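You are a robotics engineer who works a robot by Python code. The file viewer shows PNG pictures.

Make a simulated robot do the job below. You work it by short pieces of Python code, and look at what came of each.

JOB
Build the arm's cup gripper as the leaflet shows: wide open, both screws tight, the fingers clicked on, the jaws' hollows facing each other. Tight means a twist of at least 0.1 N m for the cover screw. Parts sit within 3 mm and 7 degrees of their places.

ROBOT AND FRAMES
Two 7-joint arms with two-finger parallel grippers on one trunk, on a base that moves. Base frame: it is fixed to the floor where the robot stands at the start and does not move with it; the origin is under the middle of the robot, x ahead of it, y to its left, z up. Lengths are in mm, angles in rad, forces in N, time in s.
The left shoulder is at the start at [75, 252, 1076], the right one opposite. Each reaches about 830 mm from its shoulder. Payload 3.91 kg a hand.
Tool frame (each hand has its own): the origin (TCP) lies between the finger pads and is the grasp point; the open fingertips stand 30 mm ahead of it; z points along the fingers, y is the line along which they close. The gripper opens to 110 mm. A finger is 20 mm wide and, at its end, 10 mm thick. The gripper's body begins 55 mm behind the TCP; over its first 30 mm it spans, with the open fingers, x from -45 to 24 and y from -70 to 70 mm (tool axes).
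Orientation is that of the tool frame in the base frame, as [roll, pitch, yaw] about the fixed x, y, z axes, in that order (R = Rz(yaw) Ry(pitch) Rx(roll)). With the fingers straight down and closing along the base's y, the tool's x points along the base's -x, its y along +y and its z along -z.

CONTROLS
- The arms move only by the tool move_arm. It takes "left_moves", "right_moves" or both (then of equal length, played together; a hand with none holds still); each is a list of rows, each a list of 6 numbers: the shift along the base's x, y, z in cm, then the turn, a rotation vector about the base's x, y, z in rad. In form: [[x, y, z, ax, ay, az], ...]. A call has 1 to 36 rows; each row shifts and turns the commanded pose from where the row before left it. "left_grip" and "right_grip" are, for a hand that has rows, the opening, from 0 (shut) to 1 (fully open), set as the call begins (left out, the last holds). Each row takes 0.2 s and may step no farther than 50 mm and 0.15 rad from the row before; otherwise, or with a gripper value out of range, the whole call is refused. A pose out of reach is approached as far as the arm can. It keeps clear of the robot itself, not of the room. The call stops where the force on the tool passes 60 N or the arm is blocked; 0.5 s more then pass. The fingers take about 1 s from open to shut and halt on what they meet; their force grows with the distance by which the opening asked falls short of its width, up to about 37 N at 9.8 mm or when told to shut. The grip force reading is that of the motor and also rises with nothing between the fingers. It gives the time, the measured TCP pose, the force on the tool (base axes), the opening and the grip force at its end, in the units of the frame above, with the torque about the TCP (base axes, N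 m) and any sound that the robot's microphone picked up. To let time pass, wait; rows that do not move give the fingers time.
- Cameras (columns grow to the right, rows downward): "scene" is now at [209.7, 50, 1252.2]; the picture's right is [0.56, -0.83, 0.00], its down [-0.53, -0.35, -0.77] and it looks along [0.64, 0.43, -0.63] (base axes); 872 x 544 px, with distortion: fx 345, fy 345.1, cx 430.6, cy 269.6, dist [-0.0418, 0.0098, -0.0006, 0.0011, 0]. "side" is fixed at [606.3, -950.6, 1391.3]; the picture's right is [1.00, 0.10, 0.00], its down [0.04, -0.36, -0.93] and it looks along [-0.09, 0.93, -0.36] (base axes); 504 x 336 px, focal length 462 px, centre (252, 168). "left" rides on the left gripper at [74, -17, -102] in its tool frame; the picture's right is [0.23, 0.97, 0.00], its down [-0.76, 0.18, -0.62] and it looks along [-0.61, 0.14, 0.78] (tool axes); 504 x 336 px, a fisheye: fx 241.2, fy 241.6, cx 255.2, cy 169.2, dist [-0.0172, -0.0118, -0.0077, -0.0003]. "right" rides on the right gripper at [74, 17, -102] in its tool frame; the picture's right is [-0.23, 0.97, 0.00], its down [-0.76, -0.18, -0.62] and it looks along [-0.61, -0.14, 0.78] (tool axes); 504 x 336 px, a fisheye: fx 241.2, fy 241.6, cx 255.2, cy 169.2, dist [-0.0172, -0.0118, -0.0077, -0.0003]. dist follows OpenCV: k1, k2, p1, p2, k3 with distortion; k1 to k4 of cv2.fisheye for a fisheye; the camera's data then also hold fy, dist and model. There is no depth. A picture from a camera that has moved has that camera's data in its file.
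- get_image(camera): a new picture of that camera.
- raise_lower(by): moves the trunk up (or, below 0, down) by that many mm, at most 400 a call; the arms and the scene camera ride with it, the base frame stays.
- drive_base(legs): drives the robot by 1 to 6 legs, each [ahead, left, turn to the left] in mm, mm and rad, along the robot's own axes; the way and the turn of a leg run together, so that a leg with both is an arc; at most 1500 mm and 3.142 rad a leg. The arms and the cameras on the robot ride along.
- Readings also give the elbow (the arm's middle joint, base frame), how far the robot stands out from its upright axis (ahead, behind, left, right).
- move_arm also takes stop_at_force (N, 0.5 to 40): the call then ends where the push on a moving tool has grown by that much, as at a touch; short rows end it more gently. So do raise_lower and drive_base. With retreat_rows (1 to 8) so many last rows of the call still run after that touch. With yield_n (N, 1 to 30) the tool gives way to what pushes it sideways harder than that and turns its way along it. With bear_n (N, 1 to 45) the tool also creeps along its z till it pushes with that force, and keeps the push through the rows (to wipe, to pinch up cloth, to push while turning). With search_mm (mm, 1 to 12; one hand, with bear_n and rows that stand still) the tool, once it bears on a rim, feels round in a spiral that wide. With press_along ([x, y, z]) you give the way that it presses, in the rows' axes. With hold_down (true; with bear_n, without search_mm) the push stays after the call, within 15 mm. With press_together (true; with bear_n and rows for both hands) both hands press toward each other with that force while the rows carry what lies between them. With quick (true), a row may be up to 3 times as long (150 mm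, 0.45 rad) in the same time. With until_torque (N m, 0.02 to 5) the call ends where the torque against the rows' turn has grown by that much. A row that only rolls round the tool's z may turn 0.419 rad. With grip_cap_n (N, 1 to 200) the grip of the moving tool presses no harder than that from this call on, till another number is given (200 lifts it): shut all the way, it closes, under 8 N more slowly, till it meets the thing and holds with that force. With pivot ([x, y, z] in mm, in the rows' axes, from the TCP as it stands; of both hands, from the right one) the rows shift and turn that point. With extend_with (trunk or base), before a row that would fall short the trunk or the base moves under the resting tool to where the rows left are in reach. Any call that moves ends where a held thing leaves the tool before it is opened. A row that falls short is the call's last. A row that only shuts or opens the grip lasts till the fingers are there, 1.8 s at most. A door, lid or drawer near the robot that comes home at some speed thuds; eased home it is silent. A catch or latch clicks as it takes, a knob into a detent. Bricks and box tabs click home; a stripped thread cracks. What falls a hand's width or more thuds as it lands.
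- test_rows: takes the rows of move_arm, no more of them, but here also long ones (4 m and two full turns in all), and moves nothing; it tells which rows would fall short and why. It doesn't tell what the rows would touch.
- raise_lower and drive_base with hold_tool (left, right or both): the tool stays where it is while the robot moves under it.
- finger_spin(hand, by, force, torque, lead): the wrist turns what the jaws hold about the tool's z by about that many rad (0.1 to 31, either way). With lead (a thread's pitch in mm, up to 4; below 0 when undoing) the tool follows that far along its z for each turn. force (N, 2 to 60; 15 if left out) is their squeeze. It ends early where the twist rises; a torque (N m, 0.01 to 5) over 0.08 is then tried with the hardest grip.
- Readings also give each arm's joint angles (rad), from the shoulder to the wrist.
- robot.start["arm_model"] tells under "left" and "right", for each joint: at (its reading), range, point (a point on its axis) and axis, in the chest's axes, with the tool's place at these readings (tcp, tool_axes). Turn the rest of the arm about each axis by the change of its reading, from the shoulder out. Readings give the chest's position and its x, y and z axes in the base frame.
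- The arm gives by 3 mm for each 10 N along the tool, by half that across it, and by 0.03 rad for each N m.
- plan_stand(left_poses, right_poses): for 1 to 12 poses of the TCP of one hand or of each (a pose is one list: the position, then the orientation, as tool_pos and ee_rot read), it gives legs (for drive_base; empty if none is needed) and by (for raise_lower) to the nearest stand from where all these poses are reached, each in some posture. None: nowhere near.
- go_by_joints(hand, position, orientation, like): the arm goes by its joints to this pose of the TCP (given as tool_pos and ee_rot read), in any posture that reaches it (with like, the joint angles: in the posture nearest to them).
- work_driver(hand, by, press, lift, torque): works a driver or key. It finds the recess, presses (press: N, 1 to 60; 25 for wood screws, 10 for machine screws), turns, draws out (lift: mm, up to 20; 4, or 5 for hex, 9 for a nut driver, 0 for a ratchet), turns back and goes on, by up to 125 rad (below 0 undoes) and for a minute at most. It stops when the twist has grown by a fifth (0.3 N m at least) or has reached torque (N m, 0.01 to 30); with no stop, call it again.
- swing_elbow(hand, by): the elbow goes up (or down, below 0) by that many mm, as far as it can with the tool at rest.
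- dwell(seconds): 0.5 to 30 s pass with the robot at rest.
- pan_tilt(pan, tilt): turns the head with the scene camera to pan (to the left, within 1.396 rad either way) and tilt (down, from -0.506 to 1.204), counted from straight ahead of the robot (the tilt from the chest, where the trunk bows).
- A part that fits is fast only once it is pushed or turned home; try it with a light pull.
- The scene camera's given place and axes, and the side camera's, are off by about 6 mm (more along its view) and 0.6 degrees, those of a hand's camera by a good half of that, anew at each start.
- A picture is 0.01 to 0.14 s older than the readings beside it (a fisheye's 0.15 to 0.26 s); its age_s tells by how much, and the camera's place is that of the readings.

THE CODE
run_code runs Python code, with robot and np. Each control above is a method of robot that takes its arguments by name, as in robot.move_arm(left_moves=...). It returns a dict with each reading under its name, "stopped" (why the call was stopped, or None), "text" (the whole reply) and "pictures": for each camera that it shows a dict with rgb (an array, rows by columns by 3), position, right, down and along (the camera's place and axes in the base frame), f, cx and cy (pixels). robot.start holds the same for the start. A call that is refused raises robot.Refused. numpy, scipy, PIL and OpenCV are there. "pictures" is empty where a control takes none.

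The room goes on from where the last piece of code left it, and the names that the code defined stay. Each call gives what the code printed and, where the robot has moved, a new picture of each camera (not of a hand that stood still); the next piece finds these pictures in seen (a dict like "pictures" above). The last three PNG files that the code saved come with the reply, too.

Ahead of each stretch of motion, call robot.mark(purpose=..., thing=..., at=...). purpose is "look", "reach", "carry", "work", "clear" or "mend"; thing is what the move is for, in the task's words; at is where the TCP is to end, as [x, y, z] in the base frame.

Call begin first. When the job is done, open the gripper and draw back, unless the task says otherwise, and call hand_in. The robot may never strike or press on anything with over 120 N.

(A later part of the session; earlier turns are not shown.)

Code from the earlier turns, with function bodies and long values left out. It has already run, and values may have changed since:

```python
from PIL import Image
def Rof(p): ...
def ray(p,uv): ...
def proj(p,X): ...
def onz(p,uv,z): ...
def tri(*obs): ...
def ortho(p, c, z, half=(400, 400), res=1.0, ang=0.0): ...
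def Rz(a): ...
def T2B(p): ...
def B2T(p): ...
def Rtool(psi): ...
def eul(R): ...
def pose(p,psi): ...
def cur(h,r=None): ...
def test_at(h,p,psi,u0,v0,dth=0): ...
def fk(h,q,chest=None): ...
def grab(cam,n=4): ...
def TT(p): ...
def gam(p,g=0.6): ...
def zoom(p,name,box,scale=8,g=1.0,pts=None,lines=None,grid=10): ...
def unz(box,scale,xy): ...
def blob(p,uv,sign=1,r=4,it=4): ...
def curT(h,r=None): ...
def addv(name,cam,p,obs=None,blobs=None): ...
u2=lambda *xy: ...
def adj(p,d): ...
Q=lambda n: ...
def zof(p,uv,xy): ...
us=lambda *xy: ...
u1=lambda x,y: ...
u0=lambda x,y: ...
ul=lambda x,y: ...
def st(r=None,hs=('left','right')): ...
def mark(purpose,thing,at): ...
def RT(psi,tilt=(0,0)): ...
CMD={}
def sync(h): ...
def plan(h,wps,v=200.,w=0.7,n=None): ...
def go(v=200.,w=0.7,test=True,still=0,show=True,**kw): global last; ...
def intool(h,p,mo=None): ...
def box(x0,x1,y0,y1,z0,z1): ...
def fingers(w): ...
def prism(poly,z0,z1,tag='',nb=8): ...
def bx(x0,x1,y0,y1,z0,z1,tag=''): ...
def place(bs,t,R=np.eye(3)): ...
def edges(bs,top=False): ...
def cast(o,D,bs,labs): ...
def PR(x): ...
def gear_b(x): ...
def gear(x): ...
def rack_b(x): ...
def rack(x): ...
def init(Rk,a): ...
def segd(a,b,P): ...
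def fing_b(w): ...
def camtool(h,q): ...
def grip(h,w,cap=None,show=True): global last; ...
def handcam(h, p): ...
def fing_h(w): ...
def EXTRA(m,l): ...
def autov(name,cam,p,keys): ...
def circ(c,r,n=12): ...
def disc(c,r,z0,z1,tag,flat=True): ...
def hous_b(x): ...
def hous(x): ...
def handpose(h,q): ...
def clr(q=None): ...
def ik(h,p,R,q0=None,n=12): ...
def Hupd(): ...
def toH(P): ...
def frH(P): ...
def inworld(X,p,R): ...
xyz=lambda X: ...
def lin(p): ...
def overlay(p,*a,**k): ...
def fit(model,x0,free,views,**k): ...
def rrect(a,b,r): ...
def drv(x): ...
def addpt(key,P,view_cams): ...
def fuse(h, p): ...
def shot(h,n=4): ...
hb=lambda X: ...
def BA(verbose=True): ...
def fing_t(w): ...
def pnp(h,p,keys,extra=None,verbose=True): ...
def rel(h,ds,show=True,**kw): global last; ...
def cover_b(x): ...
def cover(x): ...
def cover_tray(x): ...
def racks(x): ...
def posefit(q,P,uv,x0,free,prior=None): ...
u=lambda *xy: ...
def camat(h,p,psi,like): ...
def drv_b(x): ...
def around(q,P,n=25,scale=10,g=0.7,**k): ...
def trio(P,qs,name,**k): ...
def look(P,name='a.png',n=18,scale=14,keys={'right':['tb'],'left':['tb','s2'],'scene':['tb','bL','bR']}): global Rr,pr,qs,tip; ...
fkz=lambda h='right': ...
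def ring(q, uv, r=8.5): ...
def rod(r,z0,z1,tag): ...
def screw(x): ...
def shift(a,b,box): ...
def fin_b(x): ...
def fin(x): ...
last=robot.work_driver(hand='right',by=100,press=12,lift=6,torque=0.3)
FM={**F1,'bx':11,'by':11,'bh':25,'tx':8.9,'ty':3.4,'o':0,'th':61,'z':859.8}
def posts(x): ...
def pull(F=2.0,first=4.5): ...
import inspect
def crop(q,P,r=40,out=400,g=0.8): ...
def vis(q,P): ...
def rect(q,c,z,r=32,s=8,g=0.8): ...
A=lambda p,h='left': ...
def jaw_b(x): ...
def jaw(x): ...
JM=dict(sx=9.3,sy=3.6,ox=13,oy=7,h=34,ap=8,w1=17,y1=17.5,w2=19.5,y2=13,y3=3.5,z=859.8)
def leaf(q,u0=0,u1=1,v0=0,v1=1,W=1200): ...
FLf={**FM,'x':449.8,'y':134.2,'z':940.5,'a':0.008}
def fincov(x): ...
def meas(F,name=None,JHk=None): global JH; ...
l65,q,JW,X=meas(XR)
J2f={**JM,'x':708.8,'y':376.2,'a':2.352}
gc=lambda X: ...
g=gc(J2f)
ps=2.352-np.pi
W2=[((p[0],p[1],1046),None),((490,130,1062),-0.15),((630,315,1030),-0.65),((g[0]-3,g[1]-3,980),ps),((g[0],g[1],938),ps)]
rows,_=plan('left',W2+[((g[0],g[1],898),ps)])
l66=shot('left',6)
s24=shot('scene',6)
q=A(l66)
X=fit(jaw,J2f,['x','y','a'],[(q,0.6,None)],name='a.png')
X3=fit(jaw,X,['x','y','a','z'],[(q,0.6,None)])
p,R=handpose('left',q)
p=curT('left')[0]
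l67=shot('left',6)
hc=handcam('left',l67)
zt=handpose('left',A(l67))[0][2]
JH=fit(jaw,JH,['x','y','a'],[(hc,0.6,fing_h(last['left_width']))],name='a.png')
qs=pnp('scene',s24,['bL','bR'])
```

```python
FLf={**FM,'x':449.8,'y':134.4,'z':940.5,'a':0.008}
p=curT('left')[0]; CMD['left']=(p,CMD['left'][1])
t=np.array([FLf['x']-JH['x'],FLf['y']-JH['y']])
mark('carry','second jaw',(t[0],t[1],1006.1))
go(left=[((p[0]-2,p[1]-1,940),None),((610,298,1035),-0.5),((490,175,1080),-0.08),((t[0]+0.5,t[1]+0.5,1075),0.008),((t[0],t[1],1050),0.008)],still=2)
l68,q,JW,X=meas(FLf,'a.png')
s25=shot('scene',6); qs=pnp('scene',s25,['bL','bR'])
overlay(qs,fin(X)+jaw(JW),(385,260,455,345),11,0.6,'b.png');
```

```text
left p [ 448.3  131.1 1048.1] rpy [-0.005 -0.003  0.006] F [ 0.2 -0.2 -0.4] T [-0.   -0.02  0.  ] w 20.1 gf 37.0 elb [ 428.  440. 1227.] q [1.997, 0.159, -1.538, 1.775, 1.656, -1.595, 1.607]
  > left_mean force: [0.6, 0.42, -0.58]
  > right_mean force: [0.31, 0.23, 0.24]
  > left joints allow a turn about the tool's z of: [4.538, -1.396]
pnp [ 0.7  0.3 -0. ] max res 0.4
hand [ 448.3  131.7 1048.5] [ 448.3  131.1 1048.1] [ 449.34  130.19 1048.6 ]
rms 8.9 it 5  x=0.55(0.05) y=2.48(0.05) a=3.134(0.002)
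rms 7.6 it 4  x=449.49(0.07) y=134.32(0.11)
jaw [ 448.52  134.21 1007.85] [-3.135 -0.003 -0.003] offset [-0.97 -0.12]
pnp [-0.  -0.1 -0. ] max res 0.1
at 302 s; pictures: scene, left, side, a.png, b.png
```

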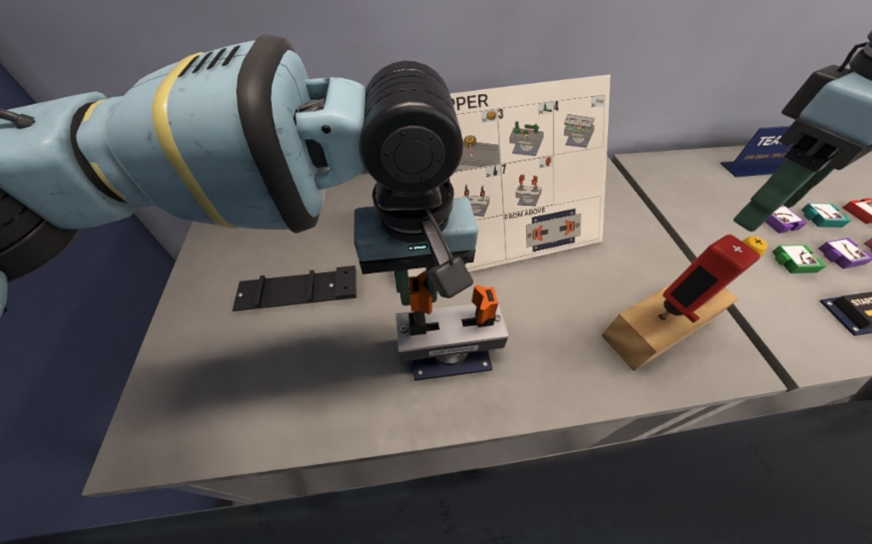

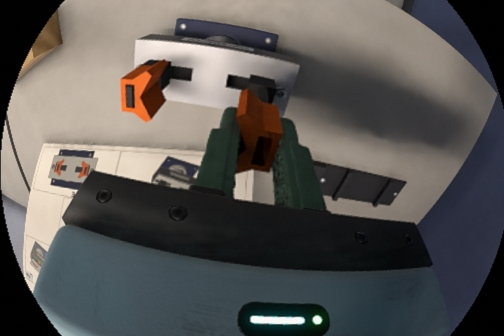

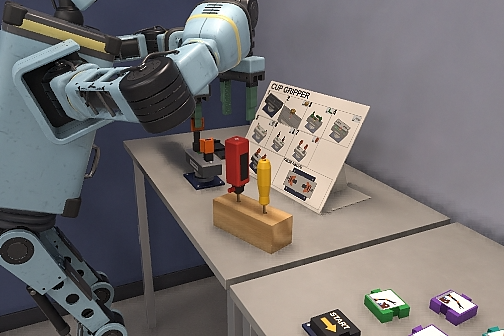

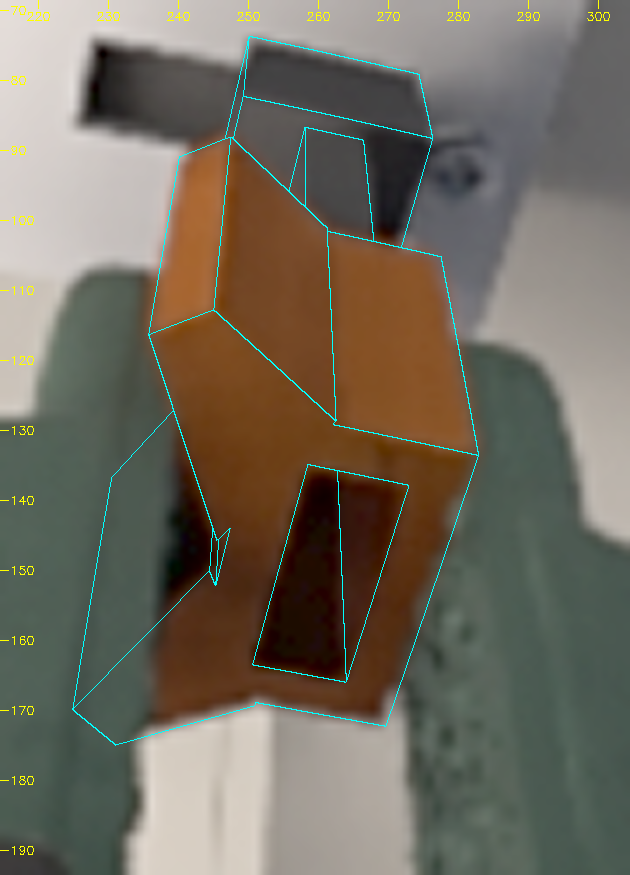

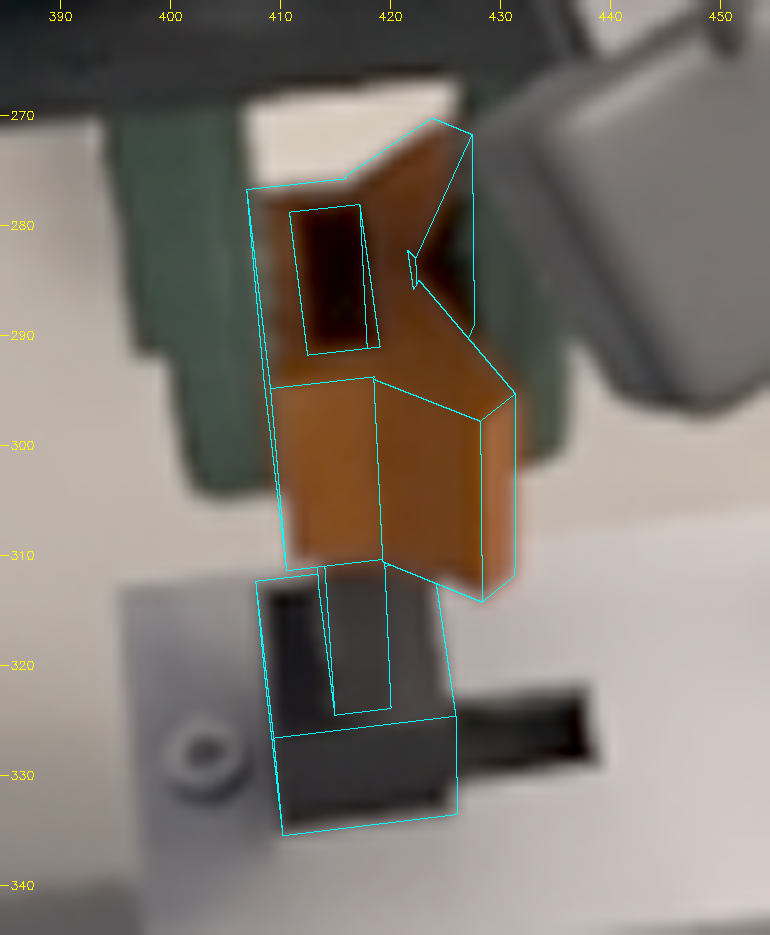

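```python
JH['x']=0.35; JH['y']=2.53
p=curT('left')[0]; CMD['left']=(p,CMD['left'][1])
rel('left',[(0.8,0.25,-3.4,0.002,0,0),(0,0,0),(0,0,0)])
l69,q,JW,X=meas(FLf,'a.png')
```

```text
left p [ 450.8  131.2 1045.9] rpy [-0.005 -0.003  0.006] F [0.2 0.5 0.4] T [ 0.01 -0.04  0.03] w 20.1 gf 37.0 elb [ 424.  438. 1225.] q [1.993, 0.161, -1.541, 1.77, 1.651, -1.592, 1.602]
  > left_mean force: [-0.67, -0.1, -0.29]
  > right_mean force: [0.15, 0.15, 0.13]
  > left joints allow a turn about the tool's z of: [4.538, -1.396]
pnp [ 0.8 -0.1 -0.1] max res 0.4
hand [ 450.2  132.2 1046.1] [ 450.8  131.2 1045.9] [ 451.91  130.95 1046.3 ]
rms 8.7 it 4  x=0.55(0.05) y=2.49(0.05) a=3.135(0.002)
rms 7.8 it 4  x=449.61(0.07) y=134.36(0.10)
jaw [ 450.62  134.62 1005.48] [-3.136 -0.003 -0.003] offset [1.01 0.25]
at 302 s; pictures: scene, side, a.png
```

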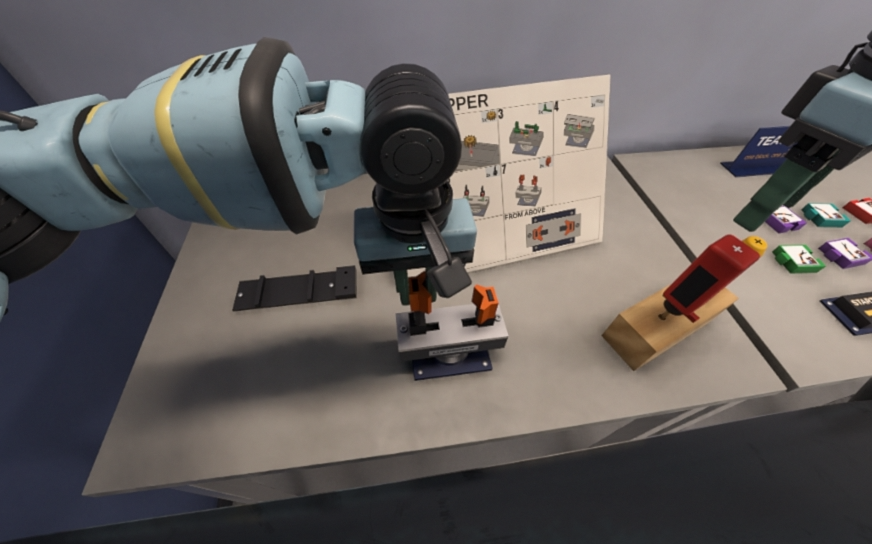

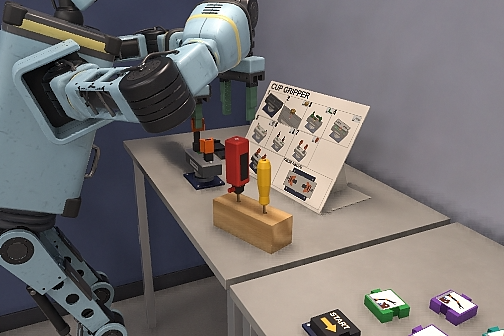

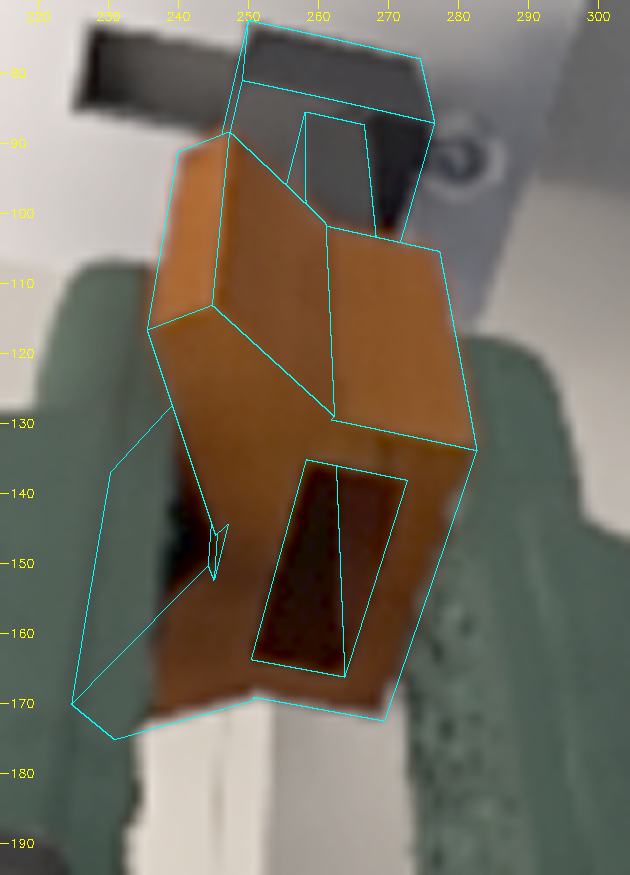

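```python
rel('left',[(-0.4,0,-1.5),(0,0,-2.5),(0,0,-3)]+[(0,0.08,-4.6)]*7+[(0,0,-3),(0,0,-2)],stop_at_force=8)
l70,q,JW,X=meas(FLf,'a.png')
```

```text
STOPPED: stopped in row 12 (left hand): the force on the tool changed by as much as was asked; the commanded pose now lies on the row's line, as far along as the tool got
left p [ 451.1  131.9 1006.2] rpy [-0.005 -0.001  0.006] F [-1.4  0.5  1.4] T [0.02 0.07 0.02] w 20.1 gf 37.4 elb [ 426.  442. 1204.] q [1.939, 0.161, -1.604, 1.775, 1.587, -1.534, 1.602]
  > left joints allow a turn about the tool's z of: [4.538, -1.396]
  > stopped in row 12 (left hand): the force on the tool changed by as much as was asked; the commanded pose now lies on the row's line, as far along as the tool got
pnp [ 0.7 -0.2 -0.5] max res 0.4
hand [ 450.3  132.5 1006. ] [ 451.1  131.9 1006.2] [ 451.54  131.28 1005.84]
rms 9.2 it 5  x=0.22(0.06) y=2.71(0.07) a=3.137(0.003)
rms 3.4 it 4  x=449.80(0.05) y=134.34(0.30)
jaw [450.66 134.92 965.34] [-3.135 -0.003 -0.001] offset [0.86 0.58]
at 305 s; pictures: scene, left, side, a.png
```

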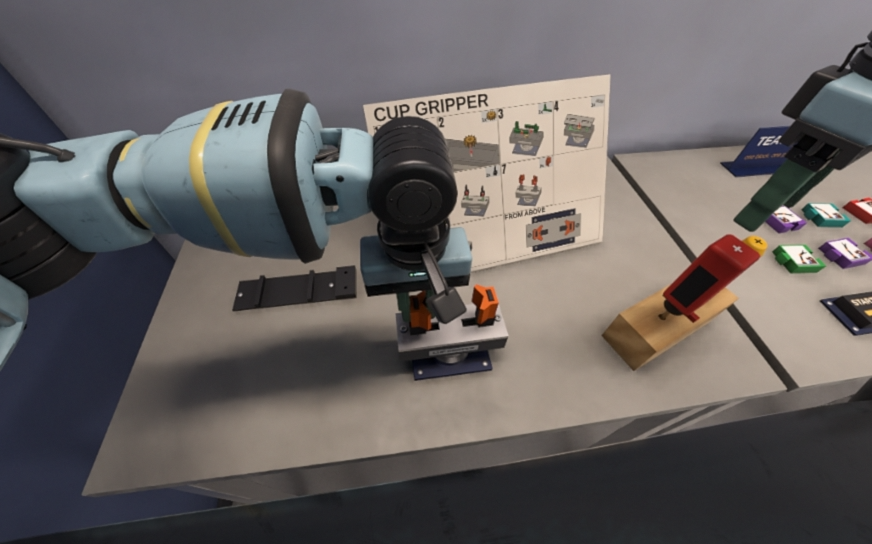

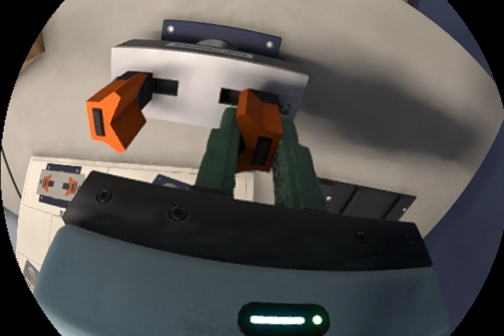

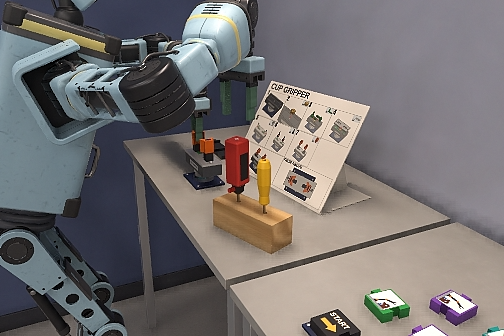

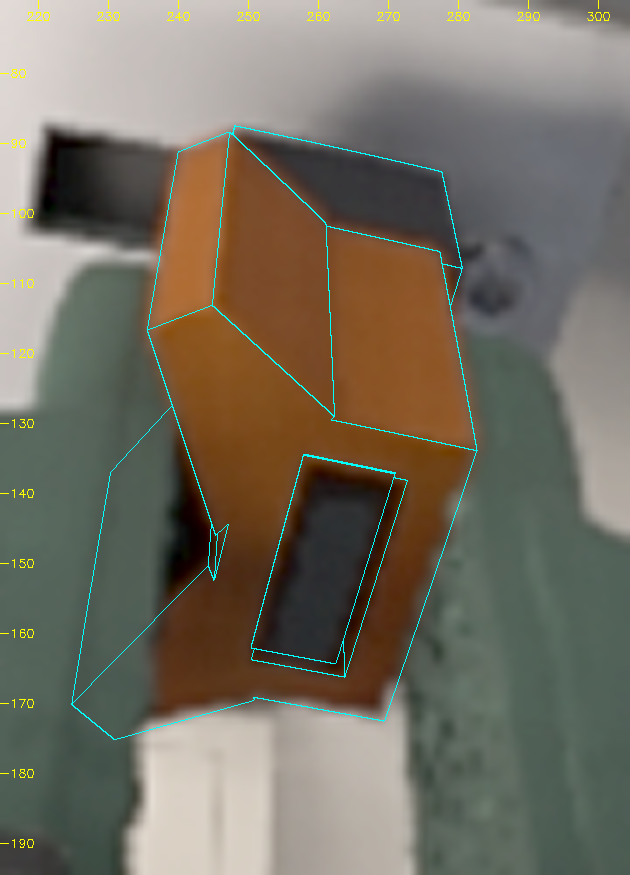

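```python
mark('work','second jaw',(450.5,132,1006))
rel('left',[(0,0,0)]*6,bear_n=16)
l71,q,JW,X=meas(FLf)
Image.fromarray(np.hstack([zoom(l,None,(220,75,305,190),5,0.55) for l in (l70,l71,l65)])).save('a.png')
JR={**JM,'x':450,'y':39.4,'z':965.5,'a':0.008,'rx':0,'ry':0}
JR=fit(jaw,JR,['x','y','a'],[(q,0.6,None)],name='b.png'); fit(jaw,JR,['x','y','z','a','rx','ry'],[(q,0.6,None)]);
```

```text
left p [ 450.7  131.8 1005.8] rpy [-0.005 -0.001  0.006] F [-0.3  2.  15.6] T [ 0.13  0.17 -0.03] w 20.1 gf 36.8 elb [ 428.  441. 1207.] q [1.937, 0.161, -1.604, 1.775, 1.585, -1.534, 1.602]
  > left_mean force: [-1.76, 0.67, 13.86]
  > right_mean force: [-0.12, 0.1, 0.01]
  > left joints allow a turn about the tool's z of: [4.538, -1.396]
pnp [ 0.5 -0.1 -0.4] max res 0.4
hand [ 450.1  132.4 1005.6] [ 450.7  131.8 1005.8] [ 449.99  133.43 1004.91]
rms 9.4 it 4  x=0.12(0.06) y=2.76(0.07) a=3.142(0.003)
rms 3.4 it 4  x=449.76(0.05) y=134.21(0.45)
jaw [450.5  134.78 965.  ] [-3.135 -0.003 -0.001] offset [0.73 0.57]
rms 20.8 it 4  x=450.90(0.03) y=39.93(0.02) a=0.024(0.002)
rms 20.5 it 4  x=451.04(0.10) y=39.77(0.09) z=965.41(0.11) a=0.025(0.002) rx=-0.003(0.002) ry=-0.002(0.002)
at 307 s; pictures: scene, side, a.png, b.png
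```

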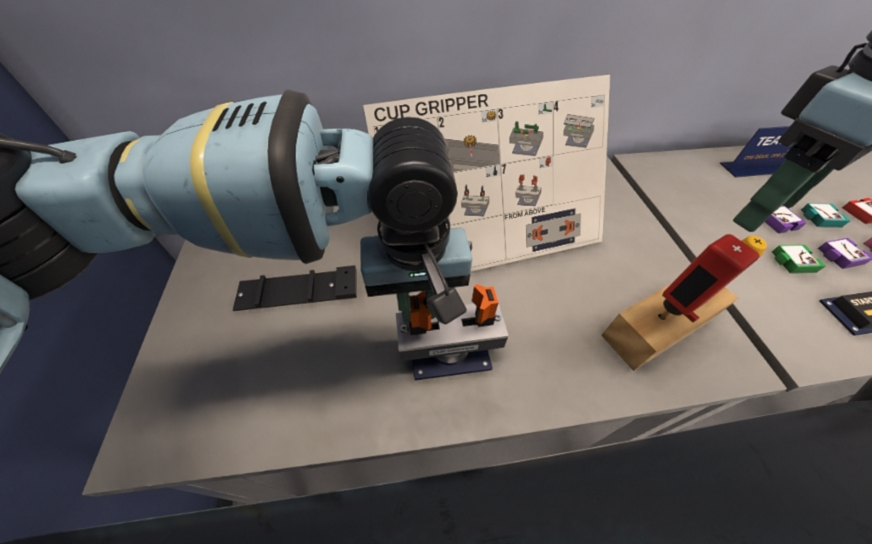

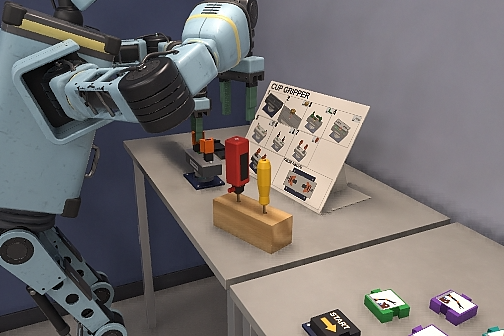

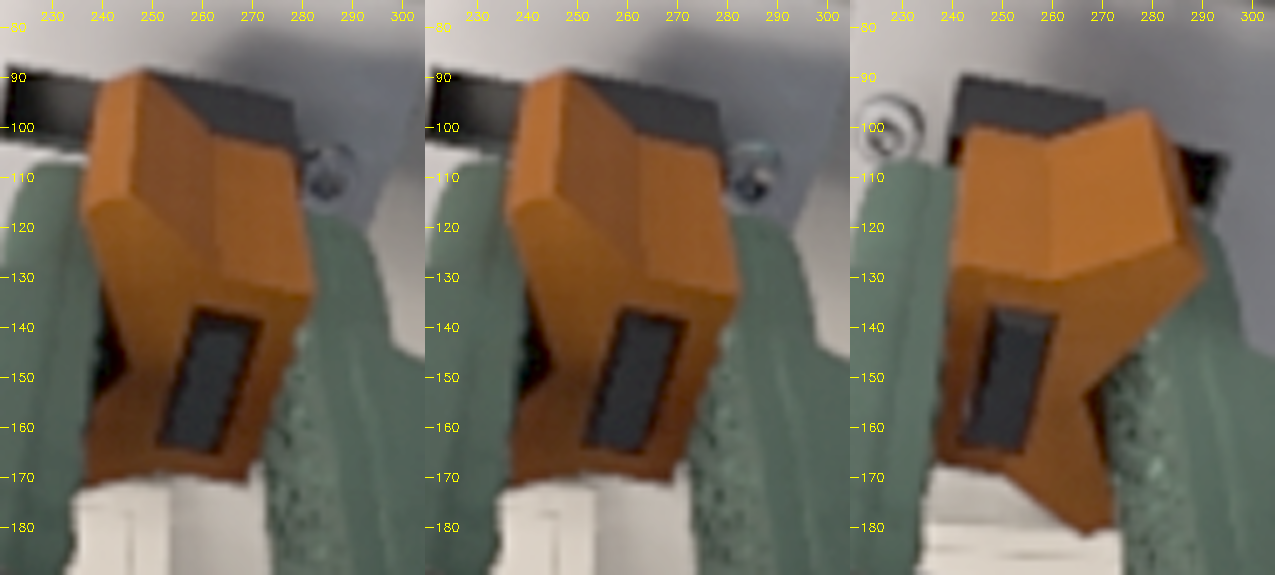

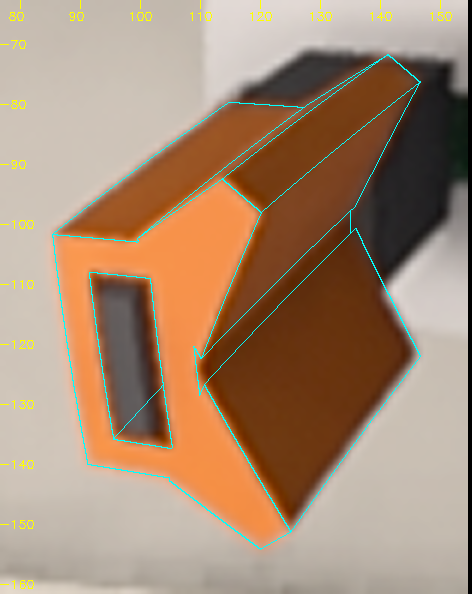

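```python
mark('clear','second jaw',(445,235,1115))
rel('left',[(0,0,3.5)],show=False)
grip('left',42)
p=curT('left')[0]; CMD['left']=(p,CMD['left'][1])
go(left=[((p[0],p[1],1056),None),((445,235,1115),None)],v=160,still=2)
l72=shot('left',8); s26=shot('scene',8); sd26=shot('side',8); r72=shot('right',8)
qs=pnp('scene',s26,['bL','bR'])
zoom(qs,'a.png',(385,275,520,390),8,0.7)
zoom(sd26,'b.png',(175,120,235,195),11,0.7);
```

```text
left p [ 451.3  131.8 1006.6] rpy [-0.004 -0.004  0.006] F [ 0.8 -0.5  0.9] T [-0.04 -0.01  0.02] w 42.4 gf 0.1 elb [ 428.  441. 1207.] q [1.937, 0.162, -1.6, 1.777, 1.585, -1.536, 1.606]
  > left_mean force: [-0.06, -0.19, -0.4]
  > right_mean force: [-0.19, 0.2, 0.19]
  > left joints allow a turn about the tool's z of: [4.538, -1.396]
left p [ 444.9  236.3 1110. ] rpy [-0.006 -0.004  0.006] F [ 0.  -0.1 -0.4] T [-0.01 -0.02  0.01] w 42.4 gf 0.1 elb [ 403.  538. 1248.] q [2.093, 0.464, -1.415, 1.983, 1.796, -1.714, 1.538]
  > left_mean force: [-0.2, 0.37, -0.17]
  > right_mean force: [-0.07, -0.23, 0.46]
  > left joints allow a turn about the tool's z of: [4.538, -1.92]
pnp [-0.1 -0.1 -0. ] max res 0.2
at 311 s; pictures: scene, left, side, a.png, b.png
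```

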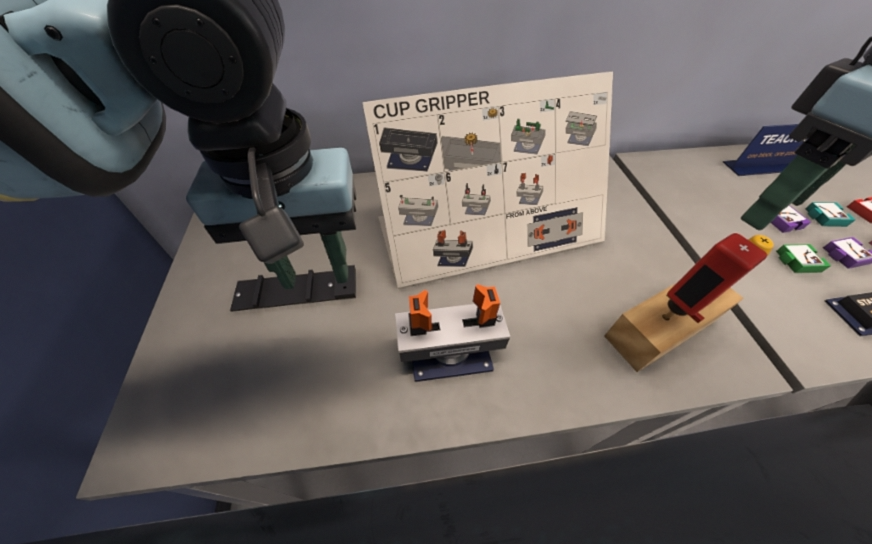

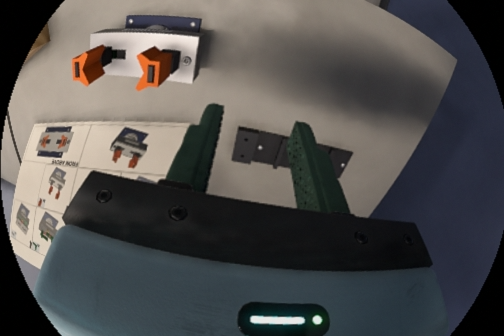

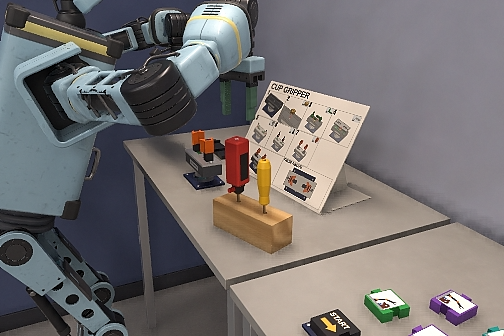

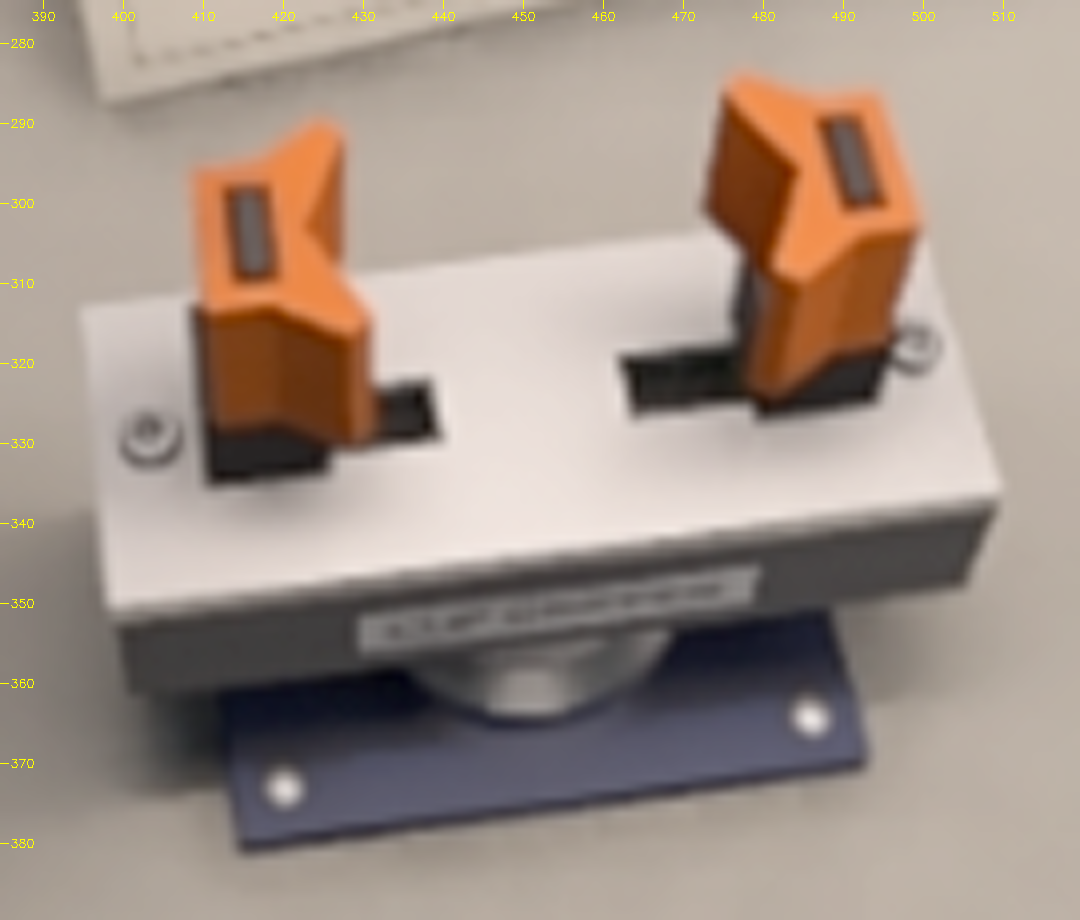

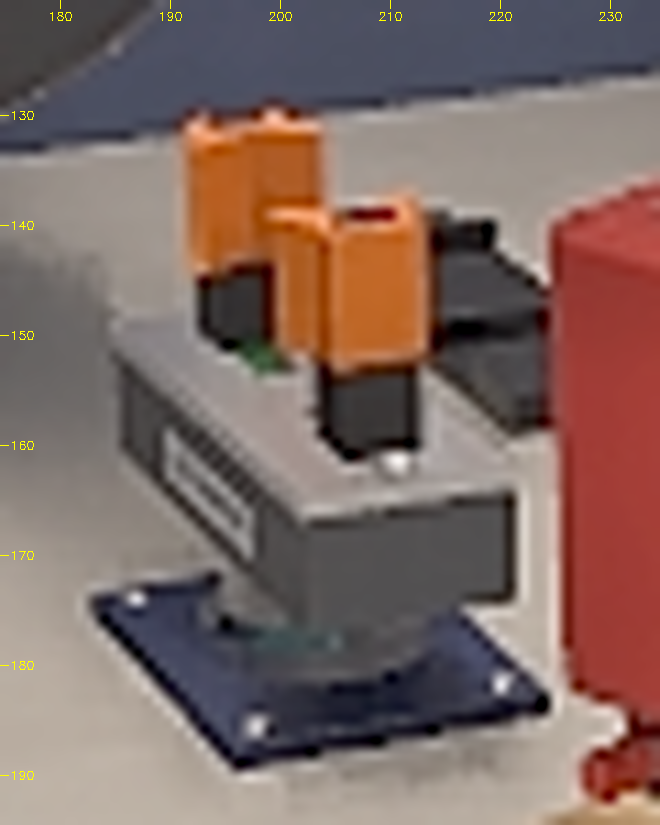

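```python
ql=pnp('left',l72,['bL','bR'])
out=[]
for X in ({**JM,'x':450.5,'y':39.6,'z':965.5,'a':0.008,'rx':0,'ry':0},{**JM,'x':450.2,'y':134.4,'z':965.5,'a':np.pi+0.008,'rx':0,'ry':0}):
    X=fit(jaw,X,['x','y','z','a','rx','ry'],[(ql,0.6,None),(qs,0.6,None)]); out.append(X)
    print('in housing frame',(Rz(-0.008)@(xyz(X)-[450.41,86.93,932.6])).round(1))
print('spacing',np.linalg.norm(xyz(out[0])-xyz(out[1])).round(1),'leaflet about',round(207/291*134.2,1))
Image.fromarray(np.vstack([np.clip(Q('s2')['rgb'],0,255).astype(np.uint8),np.clip(s26['rgb'],0,255).astype(np.uint8)])).save('a.png')
zoom(ql,'b.png',(60,5,215,100),7,0.7);
```

```text
pnp [-0.   0.1 -0. ] max res 0.1
rms 22.8 it 4  x=451.90(0.18) y=39.34(0.15) z=964.55(0.14) a=0.023(0.004) rx=0.003(0.004) ry=-0.013(0.005)
in housing frame [  1.1 -47.6  31.9]
rms 26.9 it 4  x=450.35(0.12) y=134.56(0.11) z=965.17(0.19) a=3.144(0.004) rx=-0.003(0.003) ry=-0.001(0.004)
in housing frame [ 0.3 47.6 32.6]
spacing 95.2 leaflet about 95.5
at 311 s; pictures: a.png, b.png
```

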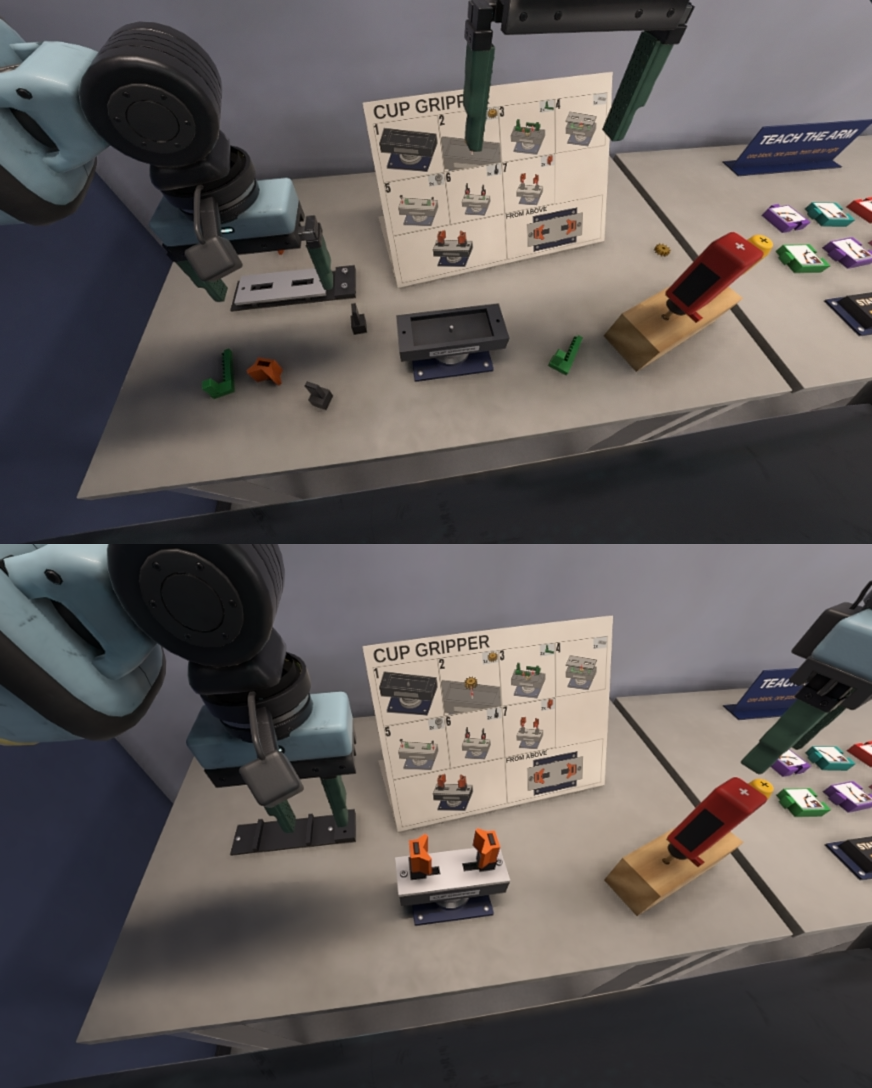

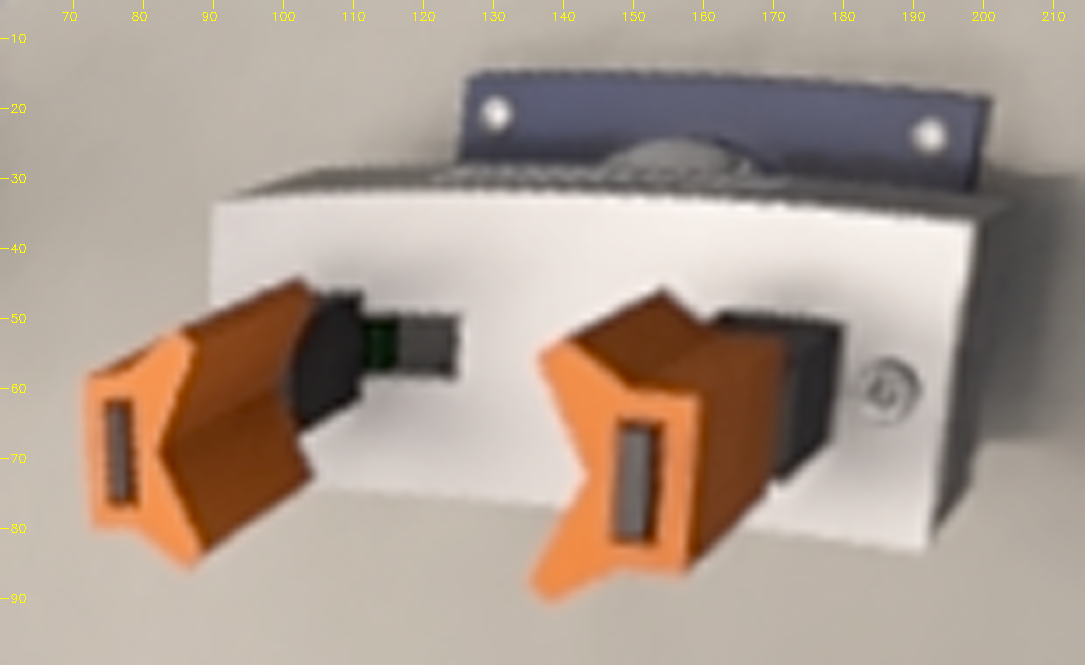

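Request:
hand_in()

```text
Handed in.
```

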